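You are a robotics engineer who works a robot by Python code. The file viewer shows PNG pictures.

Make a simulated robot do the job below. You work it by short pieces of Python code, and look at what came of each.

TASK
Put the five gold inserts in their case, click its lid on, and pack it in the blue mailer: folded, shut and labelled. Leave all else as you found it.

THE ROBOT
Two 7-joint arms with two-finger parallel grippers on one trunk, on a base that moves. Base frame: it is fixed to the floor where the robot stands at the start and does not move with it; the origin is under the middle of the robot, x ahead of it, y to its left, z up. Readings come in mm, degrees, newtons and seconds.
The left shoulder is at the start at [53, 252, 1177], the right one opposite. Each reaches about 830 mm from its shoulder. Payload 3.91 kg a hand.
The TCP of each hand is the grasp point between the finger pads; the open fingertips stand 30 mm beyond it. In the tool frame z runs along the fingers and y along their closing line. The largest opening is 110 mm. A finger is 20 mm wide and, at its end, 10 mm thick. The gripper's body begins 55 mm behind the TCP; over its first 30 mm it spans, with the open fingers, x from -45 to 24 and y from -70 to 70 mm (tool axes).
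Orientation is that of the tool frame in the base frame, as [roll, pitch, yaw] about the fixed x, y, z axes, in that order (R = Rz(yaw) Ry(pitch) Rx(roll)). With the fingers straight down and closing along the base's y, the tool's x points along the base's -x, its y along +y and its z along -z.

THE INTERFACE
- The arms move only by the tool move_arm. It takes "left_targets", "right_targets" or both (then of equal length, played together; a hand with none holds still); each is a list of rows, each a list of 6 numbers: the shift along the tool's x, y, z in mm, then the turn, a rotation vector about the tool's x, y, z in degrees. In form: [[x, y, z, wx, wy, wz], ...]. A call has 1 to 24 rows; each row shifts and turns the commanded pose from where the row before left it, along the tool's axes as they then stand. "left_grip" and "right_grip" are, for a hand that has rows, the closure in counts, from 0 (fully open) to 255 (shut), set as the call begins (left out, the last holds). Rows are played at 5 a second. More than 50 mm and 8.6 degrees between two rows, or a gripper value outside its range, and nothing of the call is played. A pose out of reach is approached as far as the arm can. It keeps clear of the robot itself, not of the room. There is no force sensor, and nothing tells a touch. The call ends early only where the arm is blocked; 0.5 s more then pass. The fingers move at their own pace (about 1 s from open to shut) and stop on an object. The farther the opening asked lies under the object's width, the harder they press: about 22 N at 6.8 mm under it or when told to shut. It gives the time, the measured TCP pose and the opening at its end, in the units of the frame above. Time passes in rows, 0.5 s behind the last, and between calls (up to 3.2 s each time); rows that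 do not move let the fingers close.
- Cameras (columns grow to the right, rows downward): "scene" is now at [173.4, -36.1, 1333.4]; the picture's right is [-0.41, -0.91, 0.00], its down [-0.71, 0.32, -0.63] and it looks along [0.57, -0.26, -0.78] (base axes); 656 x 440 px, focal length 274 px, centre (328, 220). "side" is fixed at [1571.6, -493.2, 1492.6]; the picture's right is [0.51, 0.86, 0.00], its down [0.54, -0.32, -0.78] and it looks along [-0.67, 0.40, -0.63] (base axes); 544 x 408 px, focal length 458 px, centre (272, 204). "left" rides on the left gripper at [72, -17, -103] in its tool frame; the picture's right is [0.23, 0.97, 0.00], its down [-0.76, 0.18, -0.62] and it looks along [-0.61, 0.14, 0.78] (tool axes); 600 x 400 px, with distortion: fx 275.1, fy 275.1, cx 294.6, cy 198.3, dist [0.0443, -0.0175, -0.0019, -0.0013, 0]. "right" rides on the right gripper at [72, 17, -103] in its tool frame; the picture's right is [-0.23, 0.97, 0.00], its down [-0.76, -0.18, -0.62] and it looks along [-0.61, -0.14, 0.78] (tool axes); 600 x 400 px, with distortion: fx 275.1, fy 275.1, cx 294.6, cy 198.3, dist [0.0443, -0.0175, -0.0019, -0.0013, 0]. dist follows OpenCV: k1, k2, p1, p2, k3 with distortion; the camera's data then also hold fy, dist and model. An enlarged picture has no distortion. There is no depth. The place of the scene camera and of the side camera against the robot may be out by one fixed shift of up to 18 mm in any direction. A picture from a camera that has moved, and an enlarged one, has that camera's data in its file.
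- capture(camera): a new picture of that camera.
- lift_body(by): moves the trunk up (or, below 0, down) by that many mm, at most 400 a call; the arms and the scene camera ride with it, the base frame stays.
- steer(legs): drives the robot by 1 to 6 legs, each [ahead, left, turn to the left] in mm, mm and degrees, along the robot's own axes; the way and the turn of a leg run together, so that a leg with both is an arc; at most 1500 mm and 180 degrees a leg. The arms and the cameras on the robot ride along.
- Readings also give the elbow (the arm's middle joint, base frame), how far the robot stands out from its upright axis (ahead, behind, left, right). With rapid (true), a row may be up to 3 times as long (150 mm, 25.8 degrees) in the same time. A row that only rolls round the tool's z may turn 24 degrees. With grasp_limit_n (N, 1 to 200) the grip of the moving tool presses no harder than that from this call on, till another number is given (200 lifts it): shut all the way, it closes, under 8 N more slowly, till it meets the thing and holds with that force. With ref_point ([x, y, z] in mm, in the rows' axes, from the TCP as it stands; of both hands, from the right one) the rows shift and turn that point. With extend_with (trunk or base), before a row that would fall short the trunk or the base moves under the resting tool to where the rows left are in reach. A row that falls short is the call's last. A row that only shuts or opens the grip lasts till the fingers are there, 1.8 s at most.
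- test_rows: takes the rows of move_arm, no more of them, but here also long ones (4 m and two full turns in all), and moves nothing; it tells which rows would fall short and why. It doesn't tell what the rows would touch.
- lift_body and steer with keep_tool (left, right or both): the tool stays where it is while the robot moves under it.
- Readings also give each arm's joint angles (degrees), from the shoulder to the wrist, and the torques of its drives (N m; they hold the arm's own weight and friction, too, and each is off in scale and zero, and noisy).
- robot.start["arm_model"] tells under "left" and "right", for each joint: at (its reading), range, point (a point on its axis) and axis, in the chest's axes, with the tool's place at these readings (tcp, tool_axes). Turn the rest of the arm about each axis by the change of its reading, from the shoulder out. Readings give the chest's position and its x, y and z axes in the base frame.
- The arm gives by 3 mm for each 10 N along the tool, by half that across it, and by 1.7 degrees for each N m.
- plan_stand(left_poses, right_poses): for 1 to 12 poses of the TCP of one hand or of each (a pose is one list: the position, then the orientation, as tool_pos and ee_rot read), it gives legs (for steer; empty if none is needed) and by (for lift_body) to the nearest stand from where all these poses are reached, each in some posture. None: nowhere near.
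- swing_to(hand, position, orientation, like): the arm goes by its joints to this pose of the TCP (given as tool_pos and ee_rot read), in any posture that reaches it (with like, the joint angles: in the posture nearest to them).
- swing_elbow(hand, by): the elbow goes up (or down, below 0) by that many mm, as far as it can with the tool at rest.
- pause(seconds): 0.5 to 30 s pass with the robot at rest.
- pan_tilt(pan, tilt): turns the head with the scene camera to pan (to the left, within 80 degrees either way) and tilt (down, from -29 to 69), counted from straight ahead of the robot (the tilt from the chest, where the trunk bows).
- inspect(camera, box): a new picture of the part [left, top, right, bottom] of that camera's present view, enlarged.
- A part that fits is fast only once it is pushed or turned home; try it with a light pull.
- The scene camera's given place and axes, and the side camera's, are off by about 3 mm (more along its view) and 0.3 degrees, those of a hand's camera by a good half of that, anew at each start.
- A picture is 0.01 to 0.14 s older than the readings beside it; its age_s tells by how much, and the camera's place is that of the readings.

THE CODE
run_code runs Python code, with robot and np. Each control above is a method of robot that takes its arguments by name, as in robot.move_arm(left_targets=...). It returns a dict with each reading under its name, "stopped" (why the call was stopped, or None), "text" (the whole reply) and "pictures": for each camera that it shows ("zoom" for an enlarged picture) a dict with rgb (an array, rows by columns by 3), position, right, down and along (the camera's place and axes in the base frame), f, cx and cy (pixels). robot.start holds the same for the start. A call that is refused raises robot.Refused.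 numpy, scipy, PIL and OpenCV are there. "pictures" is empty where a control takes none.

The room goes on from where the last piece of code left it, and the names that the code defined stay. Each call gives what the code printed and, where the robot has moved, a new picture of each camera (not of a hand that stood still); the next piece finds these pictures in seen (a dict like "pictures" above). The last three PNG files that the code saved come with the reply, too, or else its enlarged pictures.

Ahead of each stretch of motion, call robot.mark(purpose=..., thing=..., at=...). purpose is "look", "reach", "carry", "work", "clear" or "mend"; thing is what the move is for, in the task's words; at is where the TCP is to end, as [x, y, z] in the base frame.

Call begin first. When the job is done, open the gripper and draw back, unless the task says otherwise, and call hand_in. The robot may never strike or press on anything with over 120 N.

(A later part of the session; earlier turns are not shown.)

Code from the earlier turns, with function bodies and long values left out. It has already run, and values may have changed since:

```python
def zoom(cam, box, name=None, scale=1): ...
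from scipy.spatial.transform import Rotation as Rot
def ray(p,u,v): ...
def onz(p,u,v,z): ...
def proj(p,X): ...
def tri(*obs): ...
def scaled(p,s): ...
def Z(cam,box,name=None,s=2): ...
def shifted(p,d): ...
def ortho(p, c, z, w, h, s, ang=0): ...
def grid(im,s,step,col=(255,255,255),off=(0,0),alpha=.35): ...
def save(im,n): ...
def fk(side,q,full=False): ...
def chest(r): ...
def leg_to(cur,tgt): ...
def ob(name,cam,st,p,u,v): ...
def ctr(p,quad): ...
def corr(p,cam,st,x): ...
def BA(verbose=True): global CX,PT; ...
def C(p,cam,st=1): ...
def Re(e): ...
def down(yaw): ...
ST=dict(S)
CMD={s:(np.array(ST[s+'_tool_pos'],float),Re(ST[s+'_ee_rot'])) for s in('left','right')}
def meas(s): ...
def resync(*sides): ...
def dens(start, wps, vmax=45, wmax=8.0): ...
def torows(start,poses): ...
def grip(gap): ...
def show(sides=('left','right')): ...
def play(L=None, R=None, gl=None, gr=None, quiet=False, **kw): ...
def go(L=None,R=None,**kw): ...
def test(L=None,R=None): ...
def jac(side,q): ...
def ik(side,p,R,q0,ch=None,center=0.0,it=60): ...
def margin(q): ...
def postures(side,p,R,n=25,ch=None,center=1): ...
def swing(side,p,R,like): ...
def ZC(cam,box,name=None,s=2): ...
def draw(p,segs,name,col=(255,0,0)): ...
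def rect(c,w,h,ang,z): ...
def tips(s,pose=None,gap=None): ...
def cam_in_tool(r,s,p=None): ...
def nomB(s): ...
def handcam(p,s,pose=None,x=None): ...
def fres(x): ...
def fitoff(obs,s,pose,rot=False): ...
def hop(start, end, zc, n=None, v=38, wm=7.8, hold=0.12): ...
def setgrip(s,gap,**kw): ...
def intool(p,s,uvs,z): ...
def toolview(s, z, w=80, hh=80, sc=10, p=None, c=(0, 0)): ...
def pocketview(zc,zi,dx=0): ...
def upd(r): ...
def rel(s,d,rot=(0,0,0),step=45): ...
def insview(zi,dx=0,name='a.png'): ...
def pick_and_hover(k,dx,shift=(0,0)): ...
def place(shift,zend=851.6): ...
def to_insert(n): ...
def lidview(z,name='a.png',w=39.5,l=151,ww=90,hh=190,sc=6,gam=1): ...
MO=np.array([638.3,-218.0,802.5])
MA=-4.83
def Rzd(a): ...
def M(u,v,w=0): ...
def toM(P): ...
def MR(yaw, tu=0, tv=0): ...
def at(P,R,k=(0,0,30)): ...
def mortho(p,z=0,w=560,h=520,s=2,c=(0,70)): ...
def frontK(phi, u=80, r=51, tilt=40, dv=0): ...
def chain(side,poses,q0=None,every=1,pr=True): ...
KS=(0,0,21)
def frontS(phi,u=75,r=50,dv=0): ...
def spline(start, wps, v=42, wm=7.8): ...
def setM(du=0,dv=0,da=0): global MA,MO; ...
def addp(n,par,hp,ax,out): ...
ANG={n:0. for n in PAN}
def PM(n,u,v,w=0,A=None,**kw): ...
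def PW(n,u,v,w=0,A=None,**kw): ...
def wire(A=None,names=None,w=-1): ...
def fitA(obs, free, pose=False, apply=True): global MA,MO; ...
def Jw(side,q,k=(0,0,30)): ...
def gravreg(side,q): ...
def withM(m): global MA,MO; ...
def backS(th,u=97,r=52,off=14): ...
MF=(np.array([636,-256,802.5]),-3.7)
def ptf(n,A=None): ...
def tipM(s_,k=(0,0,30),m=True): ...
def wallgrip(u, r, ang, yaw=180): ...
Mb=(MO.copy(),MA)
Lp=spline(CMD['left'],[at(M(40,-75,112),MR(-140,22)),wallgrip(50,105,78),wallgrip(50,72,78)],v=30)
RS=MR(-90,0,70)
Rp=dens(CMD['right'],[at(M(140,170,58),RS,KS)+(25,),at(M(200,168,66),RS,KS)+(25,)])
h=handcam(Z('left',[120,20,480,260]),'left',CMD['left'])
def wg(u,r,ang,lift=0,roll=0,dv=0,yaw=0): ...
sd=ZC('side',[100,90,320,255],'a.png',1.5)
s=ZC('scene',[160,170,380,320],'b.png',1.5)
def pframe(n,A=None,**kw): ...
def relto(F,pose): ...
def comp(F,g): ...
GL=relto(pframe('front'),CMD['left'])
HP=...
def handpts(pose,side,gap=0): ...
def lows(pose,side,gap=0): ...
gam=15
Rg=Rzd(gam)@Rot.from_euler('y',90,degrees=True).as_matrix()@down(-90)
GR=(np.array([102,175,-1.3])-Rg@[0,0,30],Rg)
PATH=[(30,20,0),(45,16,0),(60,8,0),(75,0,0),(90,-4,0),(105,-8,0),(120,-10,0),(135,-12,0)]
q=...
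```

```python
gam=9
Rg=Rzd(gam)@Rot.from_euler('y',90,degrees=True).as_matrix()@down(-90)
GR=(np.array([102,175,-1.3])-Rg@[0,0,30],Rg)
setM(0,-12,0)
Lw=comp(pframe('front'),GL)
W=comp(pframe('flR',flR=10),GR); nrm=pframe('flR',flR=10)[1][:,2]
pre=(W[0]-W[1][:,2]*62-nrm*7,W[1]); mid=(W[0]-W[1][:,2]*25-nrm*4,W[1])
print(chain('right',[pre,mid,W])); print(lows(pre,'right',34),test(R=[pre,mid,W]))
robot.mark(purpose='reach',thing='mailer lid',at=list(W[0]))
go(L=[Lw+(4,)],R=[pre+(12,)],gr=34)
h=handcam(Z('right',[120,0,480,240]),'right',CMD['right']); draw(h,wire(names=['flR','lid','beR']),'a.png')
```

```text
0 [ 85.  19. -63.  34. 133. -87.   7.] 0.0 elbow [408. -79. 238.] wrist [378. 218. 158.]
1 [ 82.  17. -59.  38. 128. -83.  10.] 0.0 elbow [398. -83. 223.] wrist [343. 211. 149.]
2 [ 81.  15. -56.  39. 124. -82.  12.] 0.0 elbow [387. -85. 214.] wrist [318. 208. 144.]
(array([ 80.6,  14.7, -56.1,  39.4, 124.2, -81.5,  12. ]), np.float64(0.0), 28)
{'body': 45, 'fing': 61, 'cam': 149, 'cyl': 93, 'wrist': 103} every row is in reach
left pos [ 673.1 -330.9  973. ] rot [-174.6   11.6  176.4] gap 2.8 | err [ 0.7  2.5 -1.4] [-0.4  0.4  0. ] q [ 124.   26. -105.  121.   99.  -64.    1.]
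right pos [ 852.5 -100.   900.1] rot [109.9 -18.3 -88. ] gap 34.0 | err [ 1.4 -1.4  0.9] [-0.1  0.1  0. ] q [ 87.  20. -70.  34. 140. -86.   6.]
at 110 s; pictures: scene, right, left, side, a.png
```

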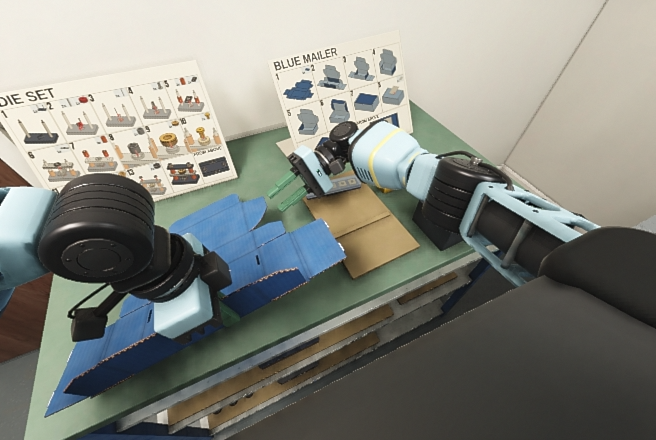

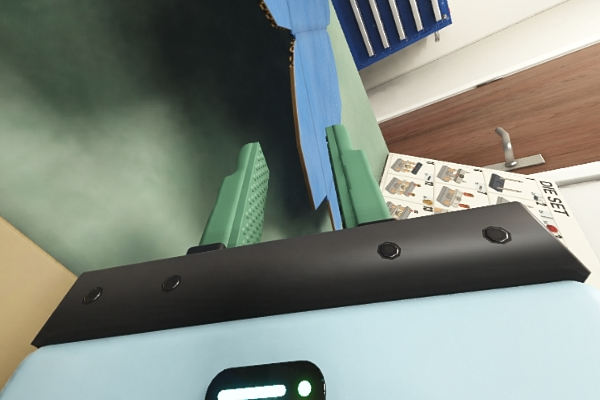

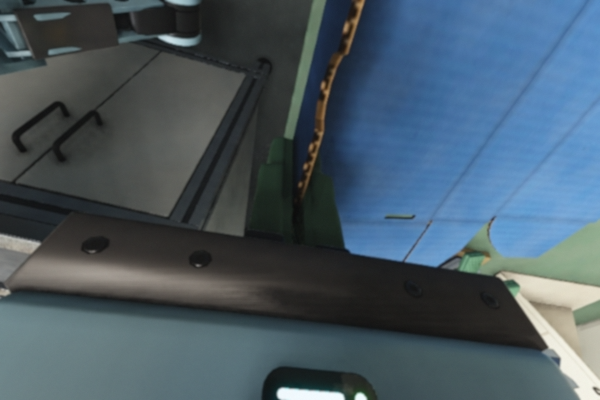

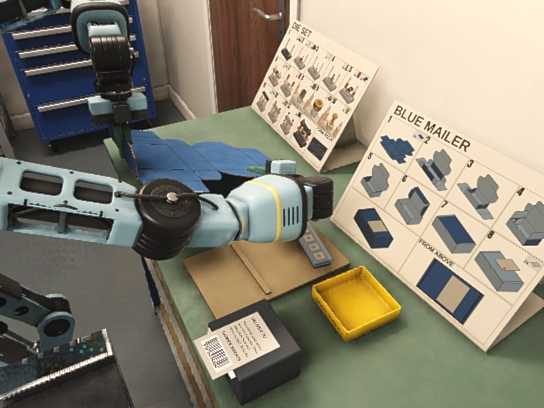

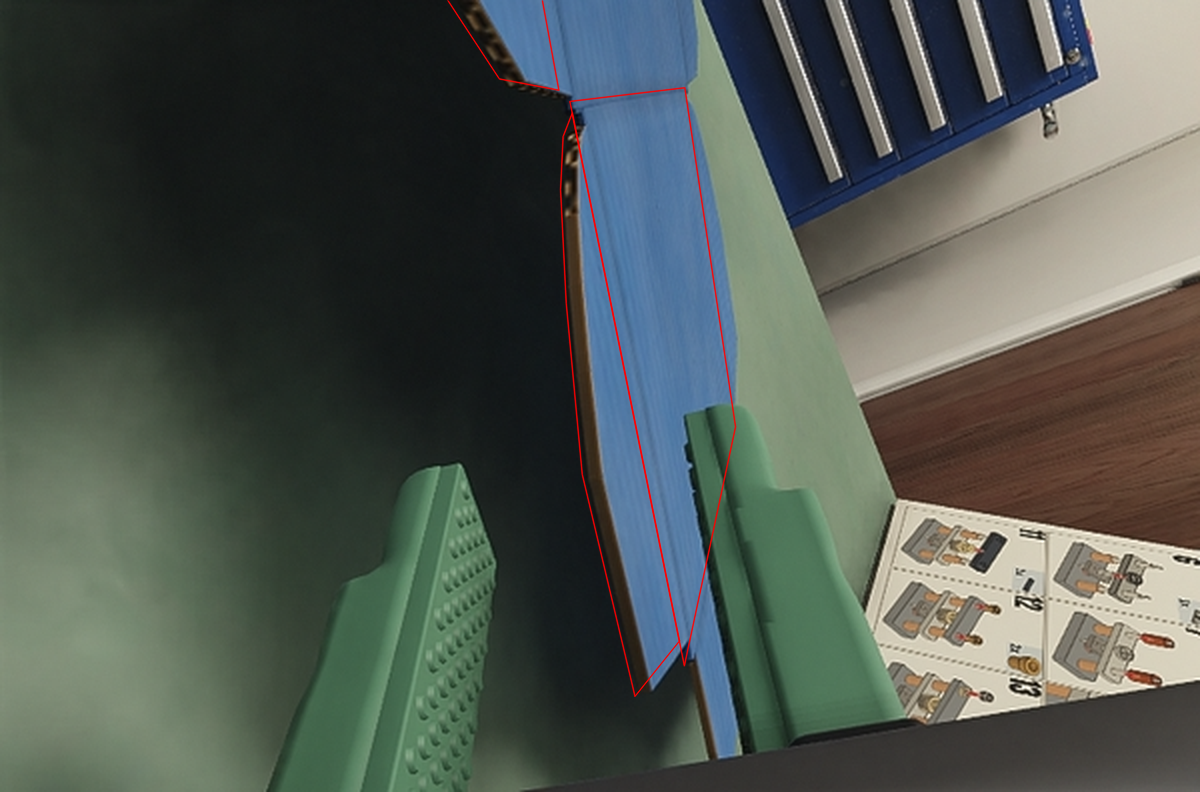

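```python
go(R=[mid+(20,),W+(14,)],quiet=True)
setgrip('right',0)
ANG['flR']=10; M0=(MO.copy(),MA)
def cfgpath(keys,n=None,sides='LR',v=22,wm=6):
    # keys: dicts of angles (and du,dv,da for the whole blank); returns dense hand poses; leaves the model at the last key
    global MO,MA
    Ls,Rs=[],[]; m0=(MO.copy(),MA); cur=dict(ANG,du=0,dv=0,da=0)
    def poses(c):
        withM(m0); setM(c['du'],c['dv'],c['da']); A={k:x for k,x in c.items() if k not in('du','dv','da')}
        return comp(pframe(PL,A),GL),comp(pframe(PR,A),GR)
    for k in keys:
        nxt=dict(cur,**k); a,b=poses(cur),poses(nxt)
        m=max(1,int(np.ceil(max(max(np.linalg.norm(a[i][0]-b[i][0])/v,np.degrees(Rot.from_matrix(a[i][1].T@b[i][1]).magnitude())/wm) for i in(0,1) if 'LR'[i] in sides))))
        for j in range(1,m+1):
            l,r=poses({x:cur[x]+(nxt[x]-cur[x])*j/m for x in cur}); Ls.append(l);Rs.append(r)
        cur=nxt
    ANG.update({k:x for k,x in cur.items() if k in ANG}); return Ls,Rs
PL,PR='front','flR'
Ls,Rs=cfgpath([dict(pitch=-8,roll=-5,lift=55,back=24,lid=0,flR=14,front=78),dict(pitch=0.6,roll=0,lift=0.5,back=42,flR=14,front=82,dv=6)])
print([min(lows(r,'right').values()) for r in Rs]); print(test(L=Ls[::2],R=Rs[::2]))
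robot.mark(purpose='work',thing='mailer back wall',at=list(Rs[-1][0]))
play(L=Ls,R=Rs); print(ST['right_elbow'],ST['left_elbow'])
sd=ZC('side',[100,70,320,235]); s=ZC('scene',[100,150,380,400]); draw(sd,wire(),'a.png'); draw(s,wire(),'b.png')
```

```text
right pos [ 793.9 -104.9  886.9] rot [109.9 -18.  -87.9] gap 2.4 | err [3.3 0.4 1.6] [0.2 0.1 0.1] q [ 84.  17. -70.  39. 137. -78.   8.]
[32, 34, 36, 37, 37, 36, 36, 35, 35, 34, 33]
every row is in reach
left pos [ 681.3 -338.4  842.2] rot [173.9  -0.7 176.2] gap 2.8 | err [-0.8 -1.6 -1.4] [-0.9  0.7 -0.1] q [ 115.   11. -120.  116.   72.  -65.   21.]
right pos [ 781.8 -122.6  889. ] rot [111.7  40.  -82.4] gap 2.2 | err [3.9 1.8 3.2] [ 0.2 -0.1 -0.4] q [ 73.  28. -62.  68. 130. -54. -38.]
[1086.9, -420.3, 994.1] [423.0, -280.6, 1180.7]
at 115 s; pictures: scene, right, left, side, a.png, b.png
```

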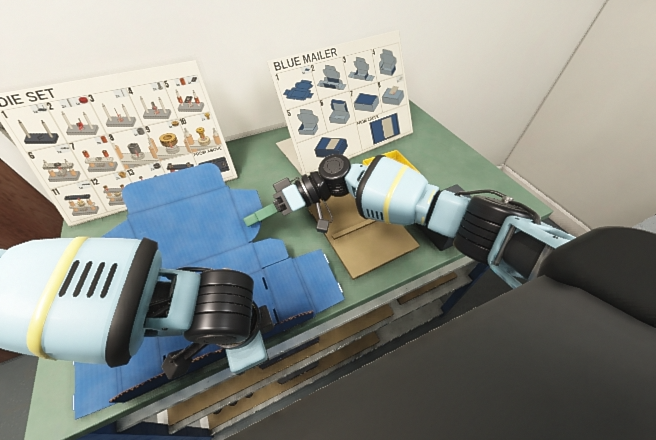

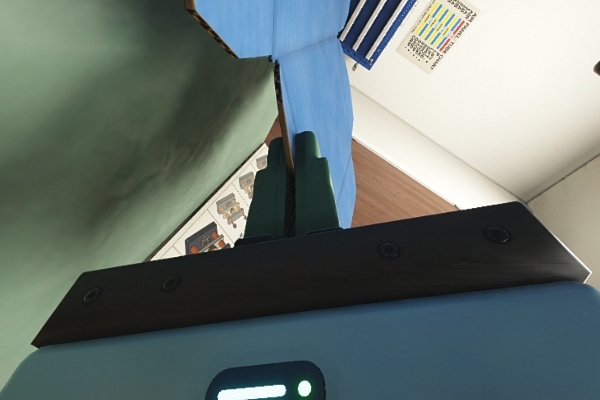

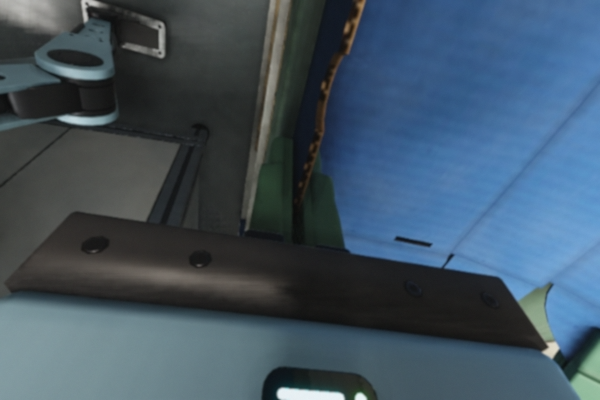

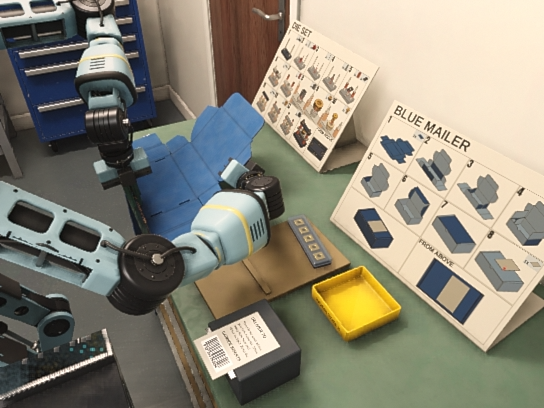

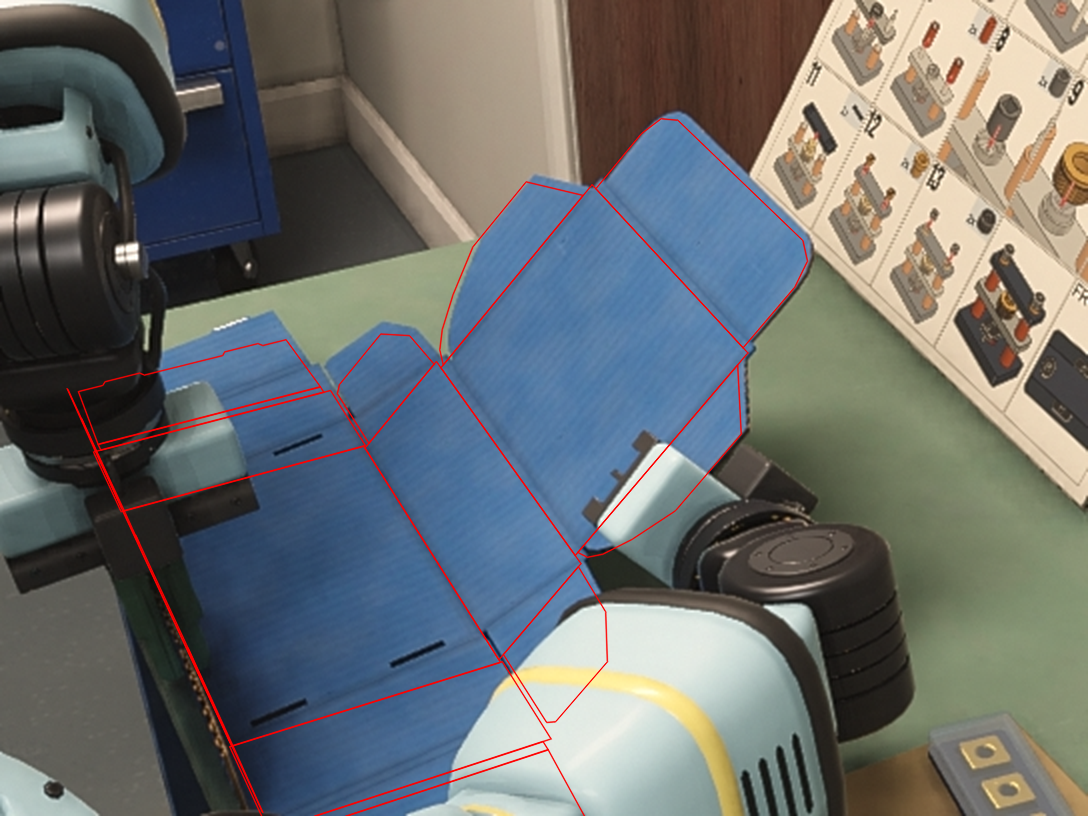

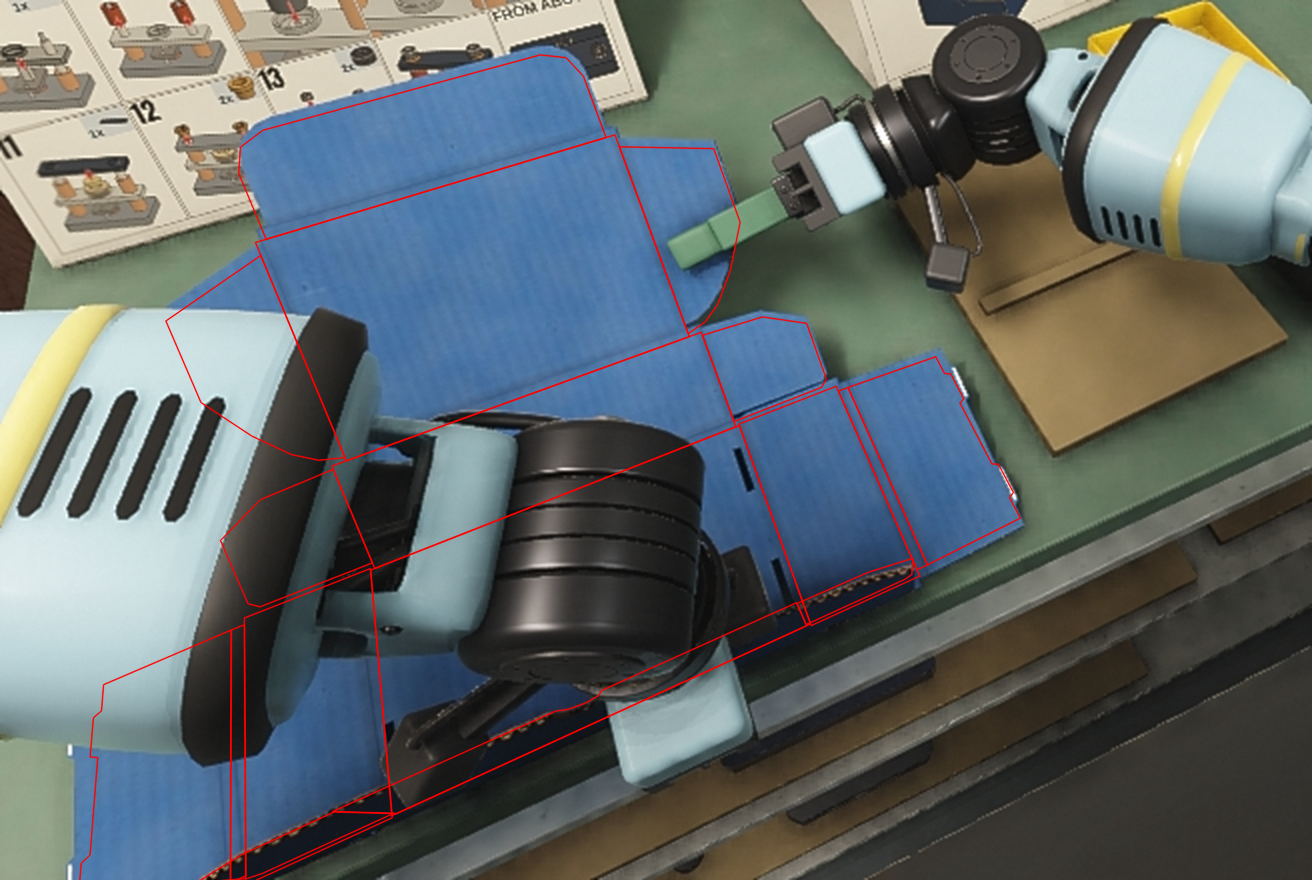

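```python
Ls,Rs=cfgpath([dict(back=60,flR=8,front=78,dv=10,pitch=0),dict(back=92,flR=-2,front=72,dv=36,pitch=0)],wm=7)
print([min(lows(r,'right').values()) for r in Rs]); print(test(L=Ls[::2],R=Rs[::2]))
robot.mark(purpose='work',thing='mailer back wall',at=list(Rs[-1][0]))
play(L=Ls,R=Rs); print(ST['right_elbow'],ST['left_elbow'])
sd=ZC('side',[100,70,320,235]); s=ZC('scene',[100,150,380,400]); draw(sd,wire(),'a.png'); draw(s,wire(),'b.png')
```

```text
[41, 43, 39, 36, 33, 30, 27, 26]
every row is in reach
left pos [ 685.2 -307.   840.2] rot [164.5  -0.7 176.5] gap 2.8 | err [ 1.3  0.6 -1.7] [-0.9  0.6  0.2] q [ 116.   10. -122.  116.   63.  -67.   26.]
right pos [ 779.1 -168.1  915.7] rot [-165.2   80.7   12.6] gap 2.2 | err [3.  0.7 0.5] [ 0.4  0.1 -0.5] q [ 64.  29. -49.  78. 127. -60. -86.]
[1091.4, -456.9, 963.6] [428.0, -284.9, 1180.4]
at 117 s; pictures: scene, right, left, side, a.png, b.png
```

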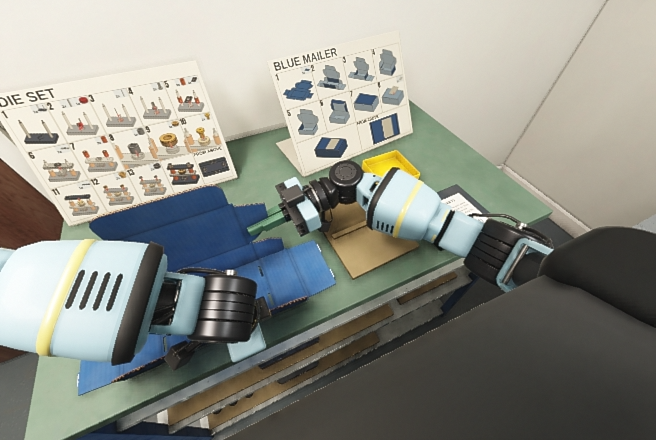

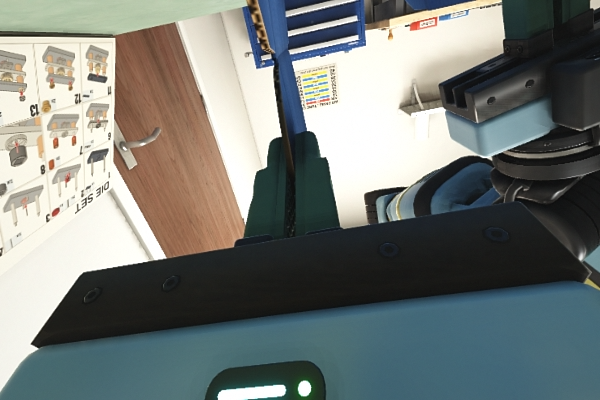

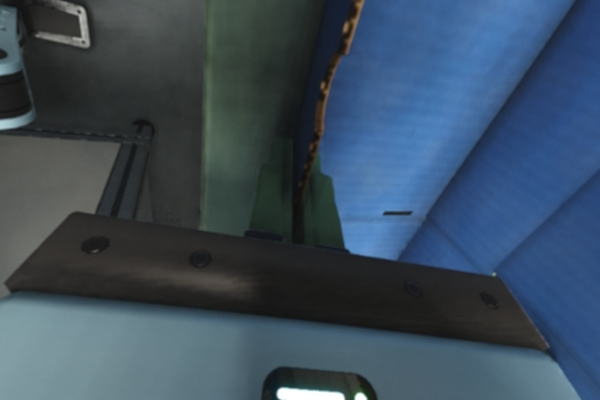

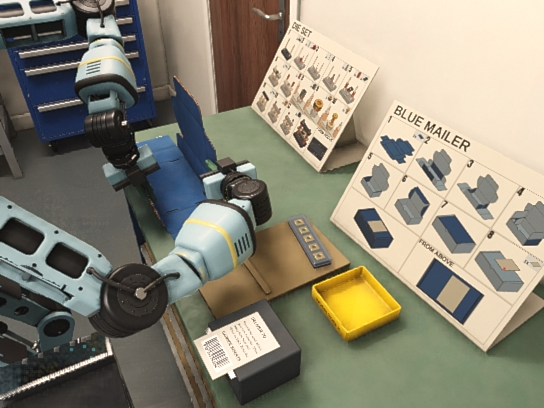

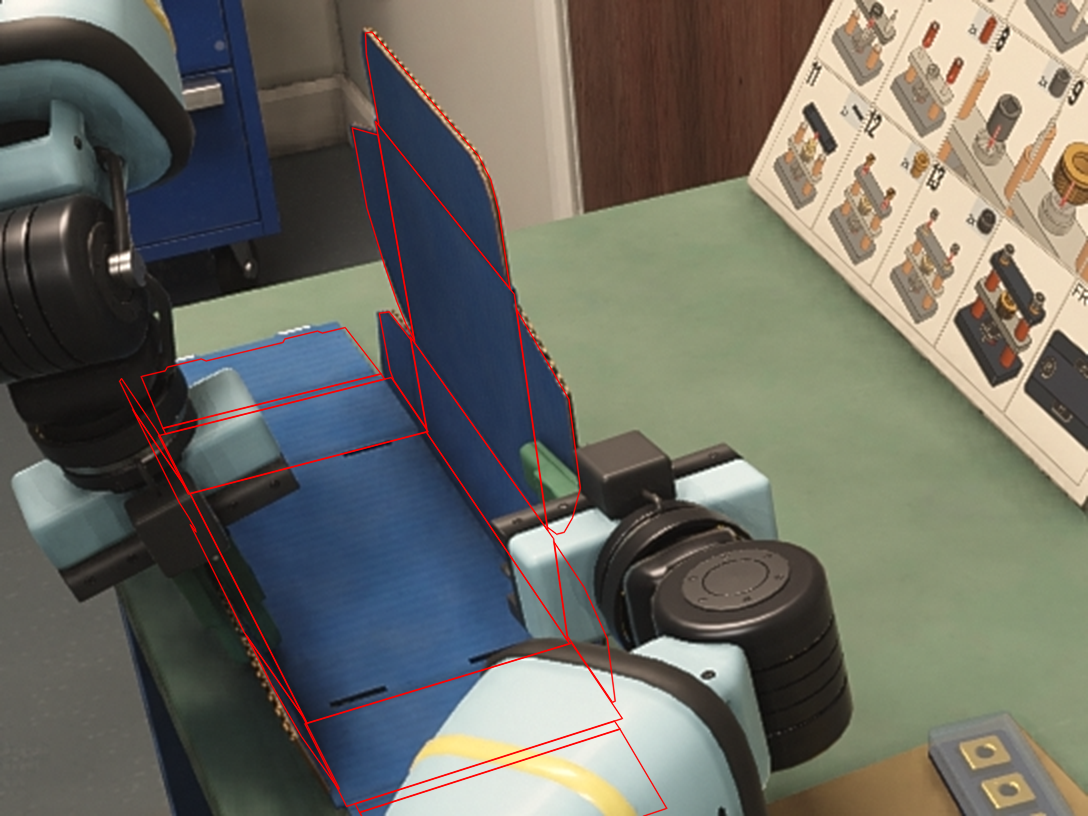

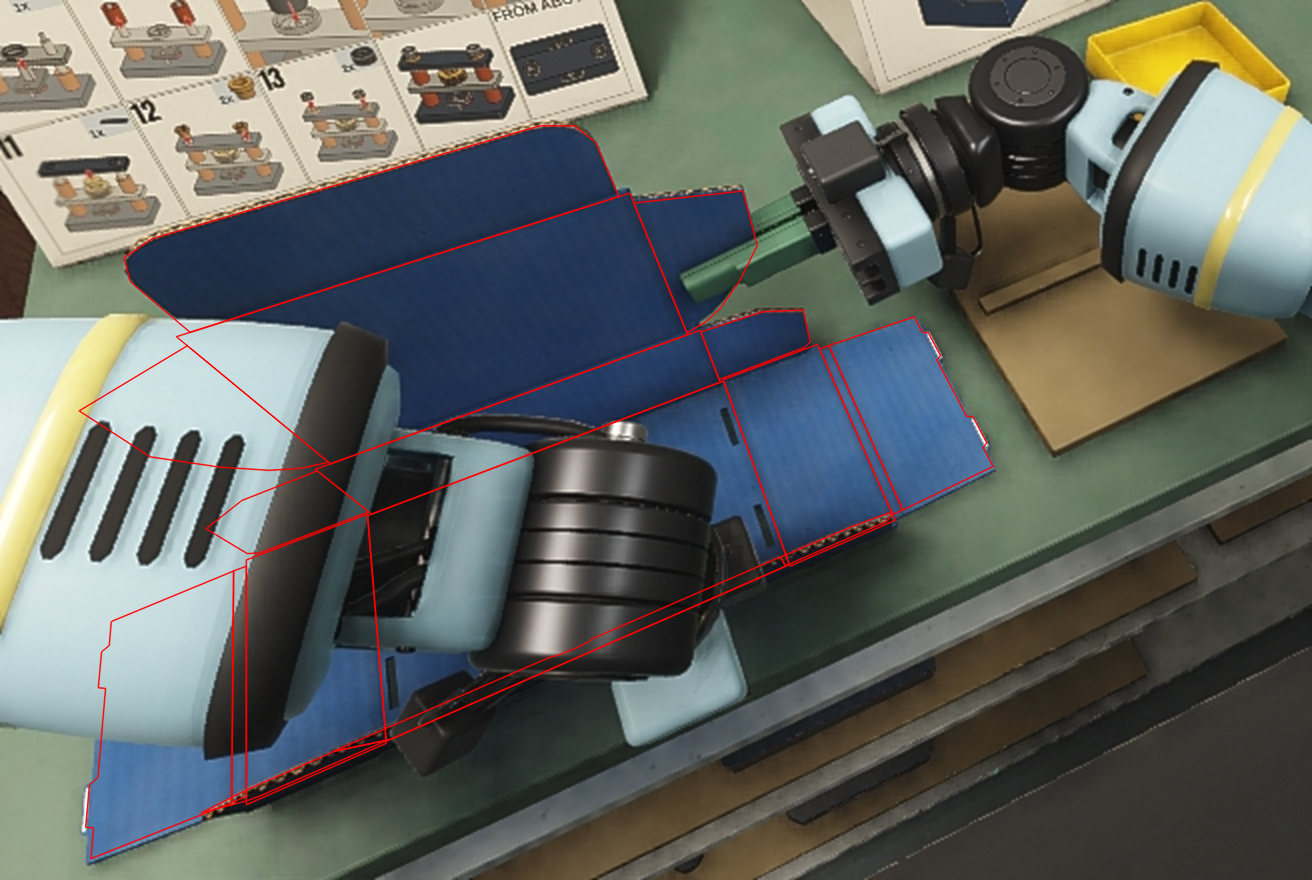

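```python
robot.mark(purpose='work',thing='mailer back wall',at=list(CMD['right'][0]))
r=robot.swing_elbow(hand='right',by=70); upd(r); print(ST['right_elbow'],ST['right_joint angles'])
Ls,Rs=cfgpath([dict(back=112,flR=-8,front=62),dict(back=133,flR=-12,front=58)],wm=6)
print([min(lows(r,'right').values()) for r in Rs]); print(test(L=Ls[::2],R=Rs[::2]))
robot.mark(purpose='work',thing='mailer back wall',at=list(Rs[-1][0]))
play(L=Ls,R=Rs); print(ST['right_elbow'],ST['left_elbow'])
sd=ZC('side',[100,70,320,235]); s=ZC('scene',[100,170,380,420]); draw(sd,wire(),'a.png'); draw(s,wire(),'b.png')
```

```text
[1124.8, -427.8, 1029.7] [80.7, 35.9, -79.9, 77.4, 157.6, -49.2, -103.7]
[25, 24, 24, 24, 23, 23, 22, 22]
every row is in reach
left pos [ 683.3 -317.7  836.6] rot [150.1  -0.6 176.4] gap 2.8 | err [-0.  -0.9 -0.8] [-0.5  0.5  0. ] q [ 115.    5. -127.  121.   46.  -77.   42.]
right pos [ 773.6 -238.3  892.5] rot [-110.3   44.1   74.2] gap 2.2 | err [ 2.6 -0.3  2.7] [ 0.4  0.3 -0.3] q [  67.   41.  -68.   94.  134.  -44. -130.]
[1148.6, -476.4, 995.0] [453.8, -284.2, 1172.3]
at 120 s; pictures: scene, right, left, side, a.png, b.png
```

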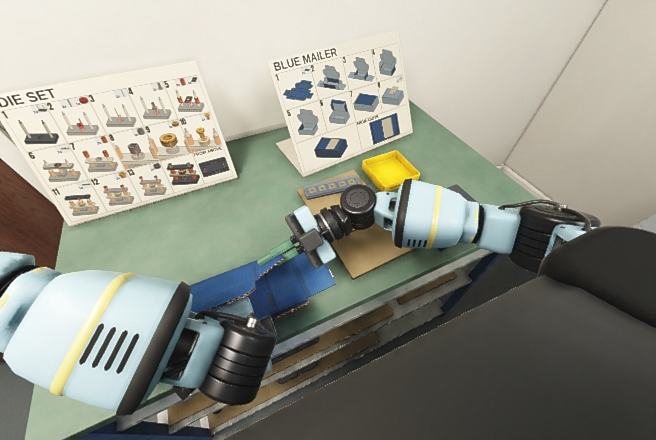

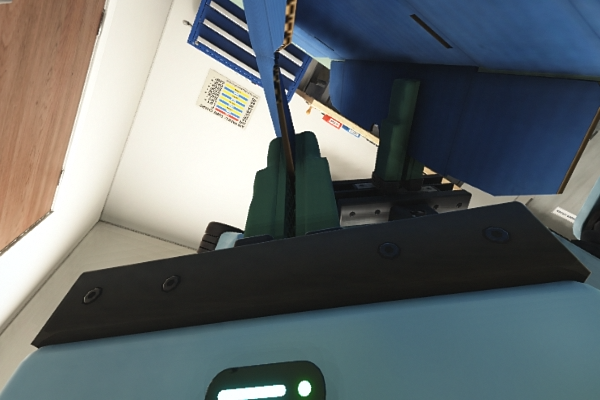

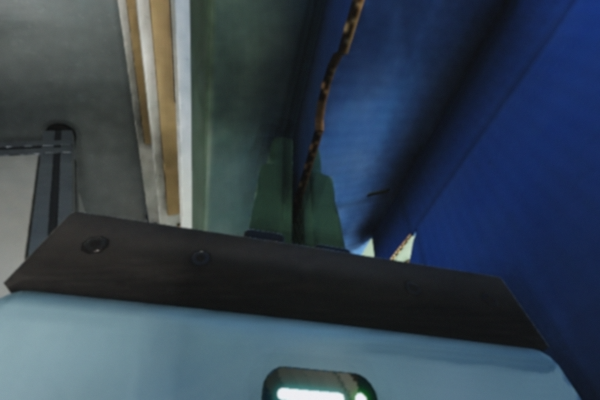

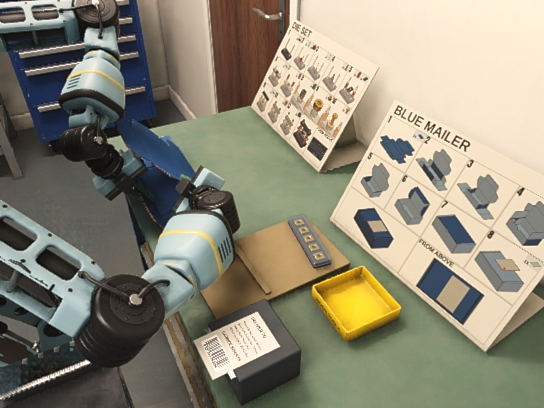

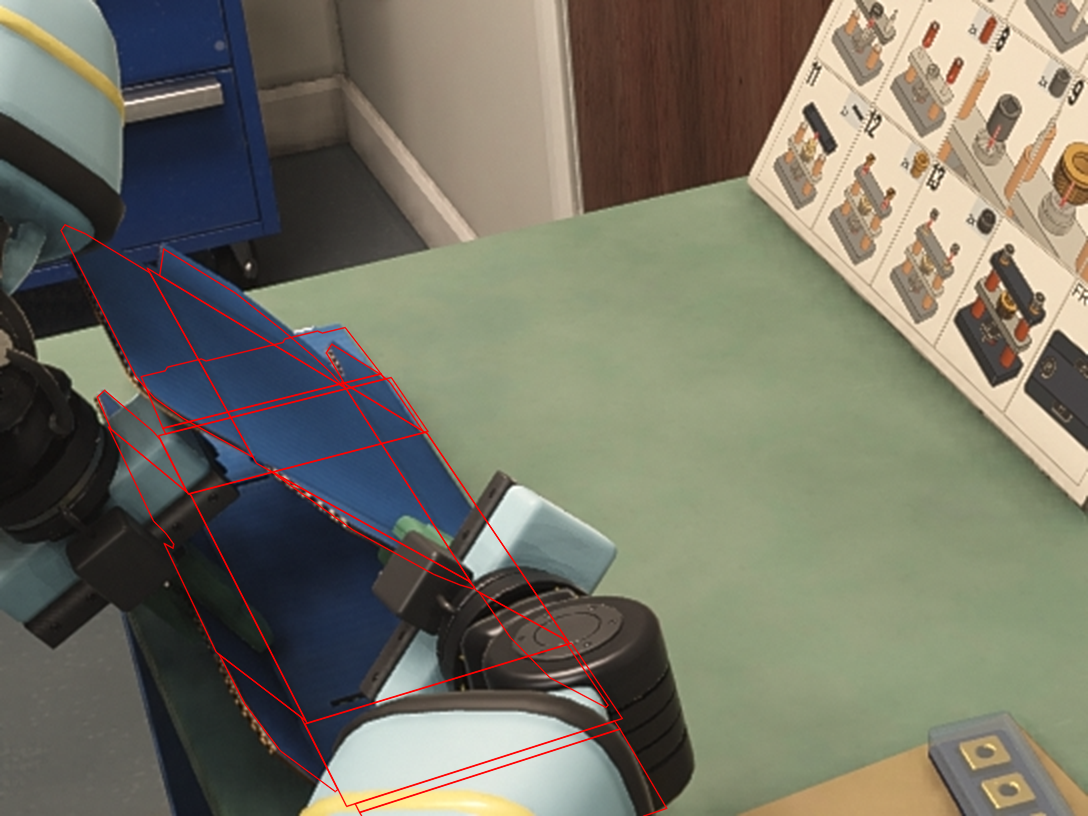

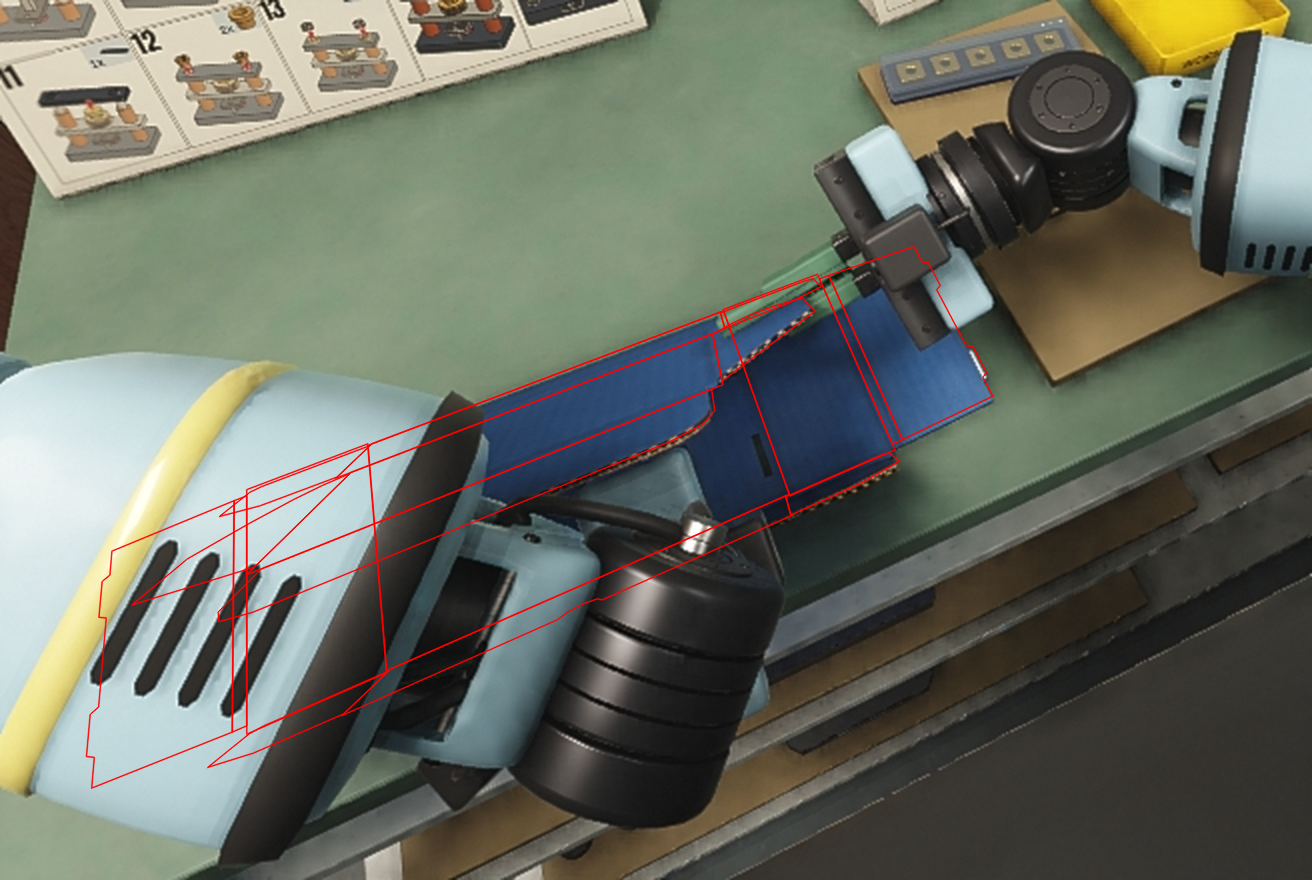

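```python
import inspect
p1=ZC('scene',[0,0,656,440],'a1.png',2)
p2=ZC('side',[0,0,544,408],'a2.png',2)
print(p1['rgb'].shape,p2['rgb'].shape)
```

```text
(880, 1312, 3) (816, 1088, 3)
at 120 s; pictures: a1.png, a2.png
```

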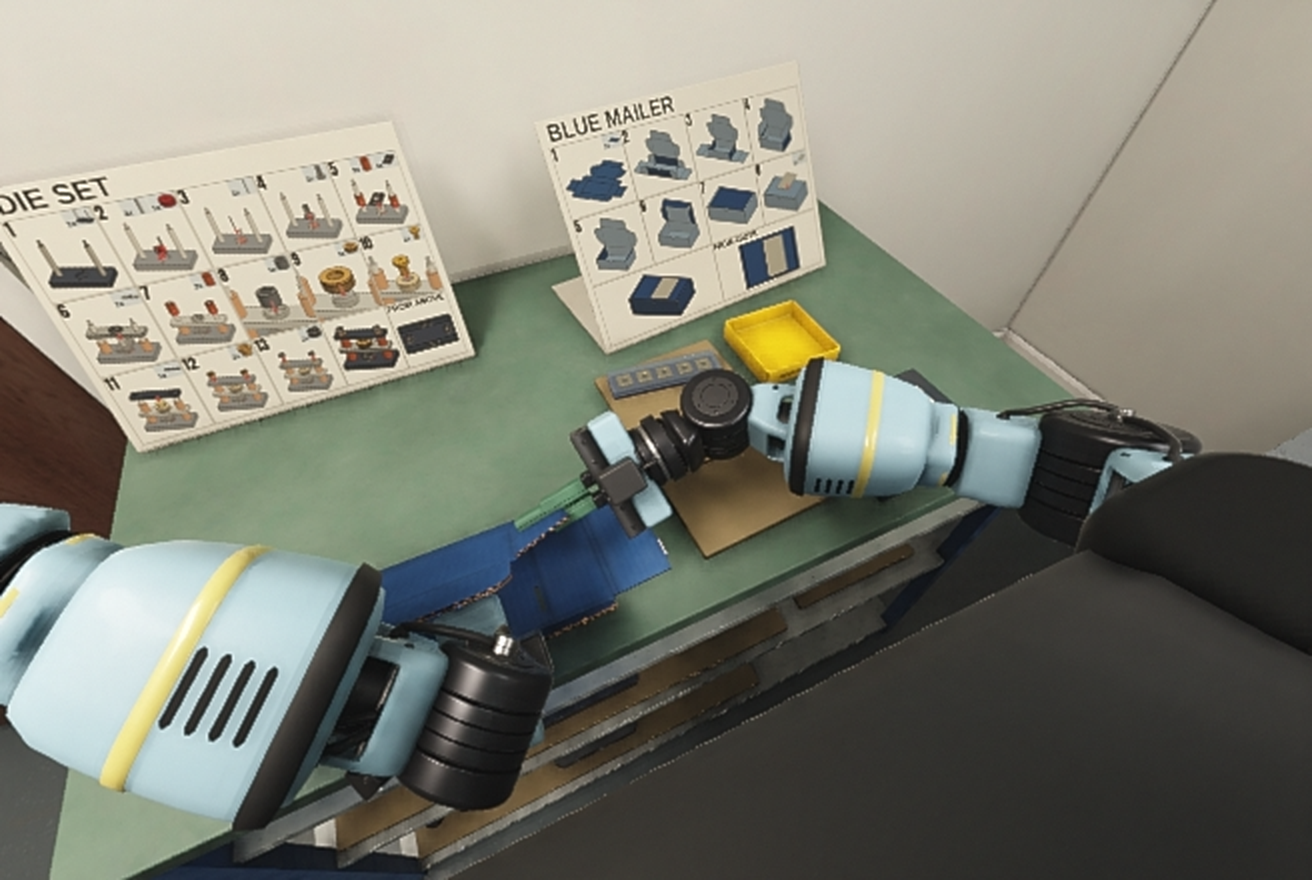

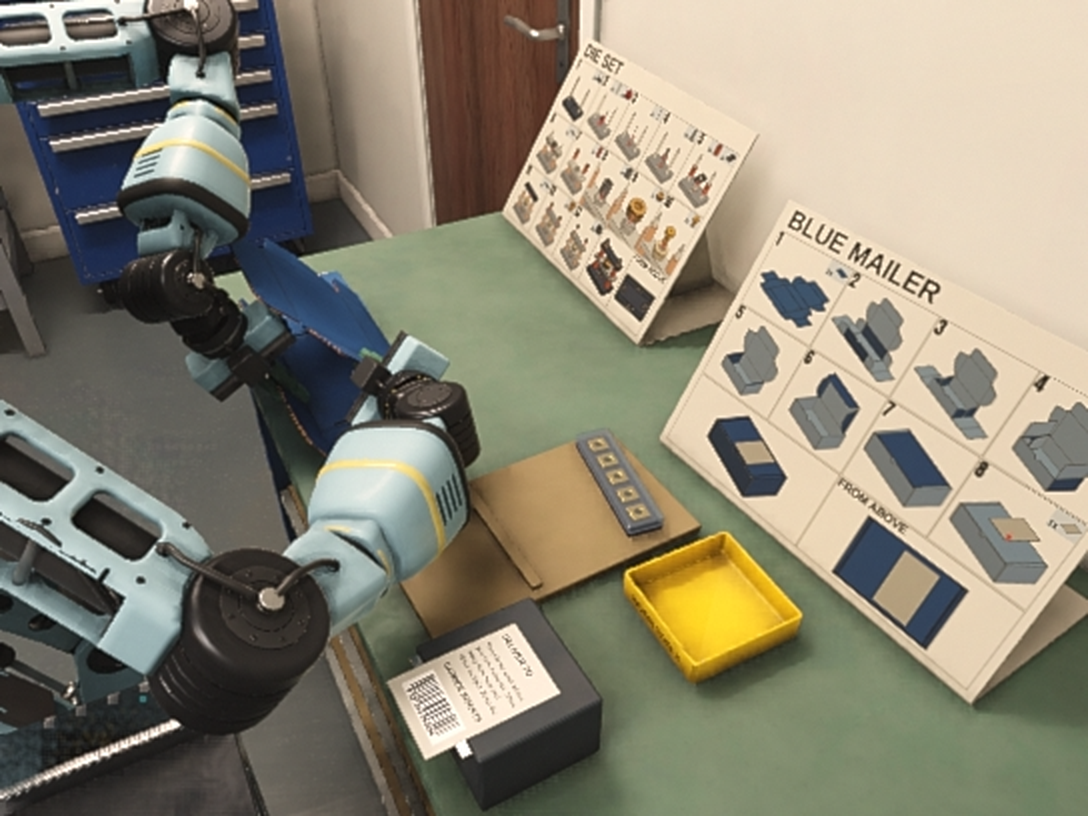

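```python
p=Z('side',[330,95,544,300],'a1.png',2)
p=Z('scene',[265,25,420,180],'a2.png',2)
print(p['rgb'].shape)
```

```text
(880, 1312, 3)
at 120 s; pictures: a1.png, a2.png
```

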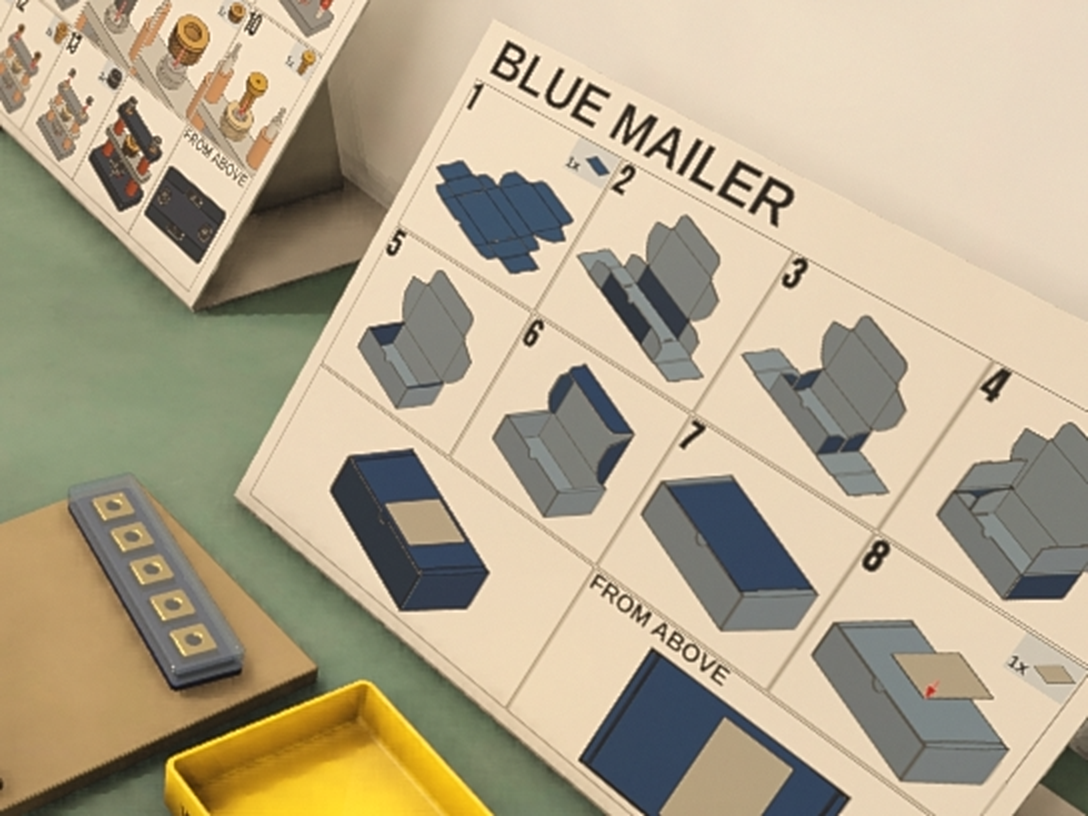

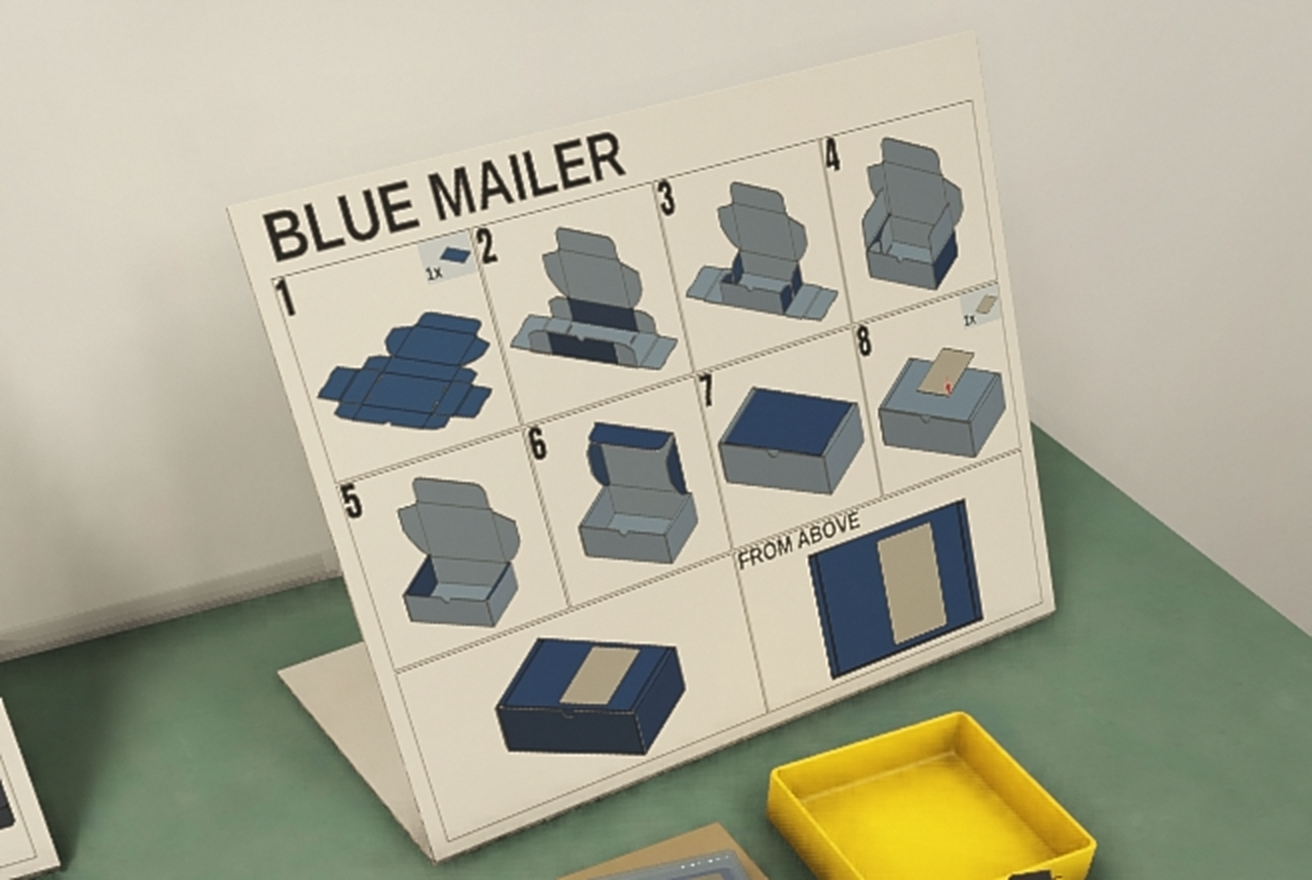

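```python
A0=dict(ANG); m0=(MO.copy(),MA)
Ls,Rs=cfgpath([dict(back=105,flR=-6,front=64),dict(back=76,flR=0,front=78)])
print(len(Ls)); print(chain('right',Rs,every=3)); print(chain('left',Ls,every=4))
print(toM(Rs[-1][0]),Rzd(-MA)@Rs[-1][1]); print('GR',GR); print('GL',GL)
print([np.round(np.linalg.norm(Ls[0][0]-CMD['left'][0]),1),np.round(np.linalg.norm(Rs[0][0]-CMD['right'][0]),1)])
ANG.update(A0); withM(m0)
```

```text
10
0 [  64.   38.  -62.   92.  130.  -49. -122.] 0.0 elbow [ 511. -223.  179.] wrist [315.  13. 138.]
3 [  61.   32.  -50.   85.  124.  -58. -103.] 0.0 elbow [ 481. -219.  157.] wrist [317.  43. 143.]
6 [ 62.  26. -44.  76. 122. -64. -86.] 0.0 elbow [ 453. -206.  151.] wrist [319.  72. 143.]
9 [ 64.  21. -41.  66. 120. -69. -71.] 0.0 elbow [ 427. -187.  155.] wrist [319. 101. 138.]
(array([ 64.5,  21.2, -41.4,  66.4, 120.3, -68.6, -71.1]), np.float64(0.0), 34)
0 [ 108.   10. -120.  121.   43.  -82.   35.] 0.0 elbow [-210.  -78.  333.] wrist [  48. -181.  201.]
4 [  99.   16. -109.  120.   44.  -86.   23.] 0.0 elbow [-241.  -91.  289.] wrist [  48. -164.  210.]
8 [  98.   18. -103.  114.   57.  -83.   12.] 0.0 elbow [-253.  -94.  287.] wrist [  48. -121.  225.]
9 [  98.   18. -102.  113.   60.  -82.   10.] 0.0 elbow [-254.  -94.  287.] wrist [  48. -110.  227.]
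(array([  97.8,   18.2, -101.9,  112.8,   60.1,  -82.4,    9.9]), np.float64(0.0), 23)
[131.6  94.2 109.3] [[ 0.2 -0.  -1. ]
 [-0.2 -1.  -0. ]
 [-1.   0.2 -0.2]]
GR (array([131.6, 179.7,  -1.3]), array([[ 0.2, -0. , -1. ],
       [-1. , -0. , -0.2],
       [-0. ,  1. , -0. ]]))
GL (array([  48.2, -108.7,   -1.7]), array([[-1.,  0., -0.],
       [-0.,  0.,  1.],
       [ 0.,  1., -0.]]))
[np.float64(0.9), np.float64(10.4)]
at 120 s; pictures: none, as the robot has not moved
```

```python
Ls,Rs=cfgpath([dict(back=105,flR=-6,front=64),dict(back=77,flR=0,front=79)],v=26,wm=7.5)
robot.mark(purpose='work',thing='back wall of the blue mailer',at=list(map(float,Rs[-1][0])))
play(L=Ls,R=Rs)
p,R=CMD['right']; e=(p-R[:,2]*58,R)
robot.mark(purpose='clear',thing='lid of the blue mailer',at=list(map(float,e[0])))
setgrip('right',30,quiet=True)
go(R=[e])
p1=ZC('scene',[130,150,400,340],None,2); draw(p1,wire(),'a1.png')
p2=ZC('side',[60,70,280,270],None,2); draw(p2,wire(),'a2.png')
```

```text
left pos [ 685.1 -301.5  841.6] rot [170.9  -0.7 177. ] gap 2.8 | err [ 0.9  1.1 -1.7] [-0.3  0.6  0.7] q [ 116.   10. -121.  112.   72.  -63.   18.]
right pos [ 778.2 -139.1  912.3] rot [124.4  74.3 -58.4] gap 2.2 | err [0.4 1.5 0.1] [ 0.1 -0.  -0.3] q [ 74.  29. -63.  68. 141. -59. -80.]
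right pos [ 834.5 -142.   921.4] rot [124.4  74.3 -58.3] gap 30.2 | err [-0.6  0.1  0.3] [ 0.1 -0.  -0.2] q [ 72.  33. -58.  68. 140. -65. -80.]
at 125 s; pictures: scene, right, left, side, a1.png, a2.png
```

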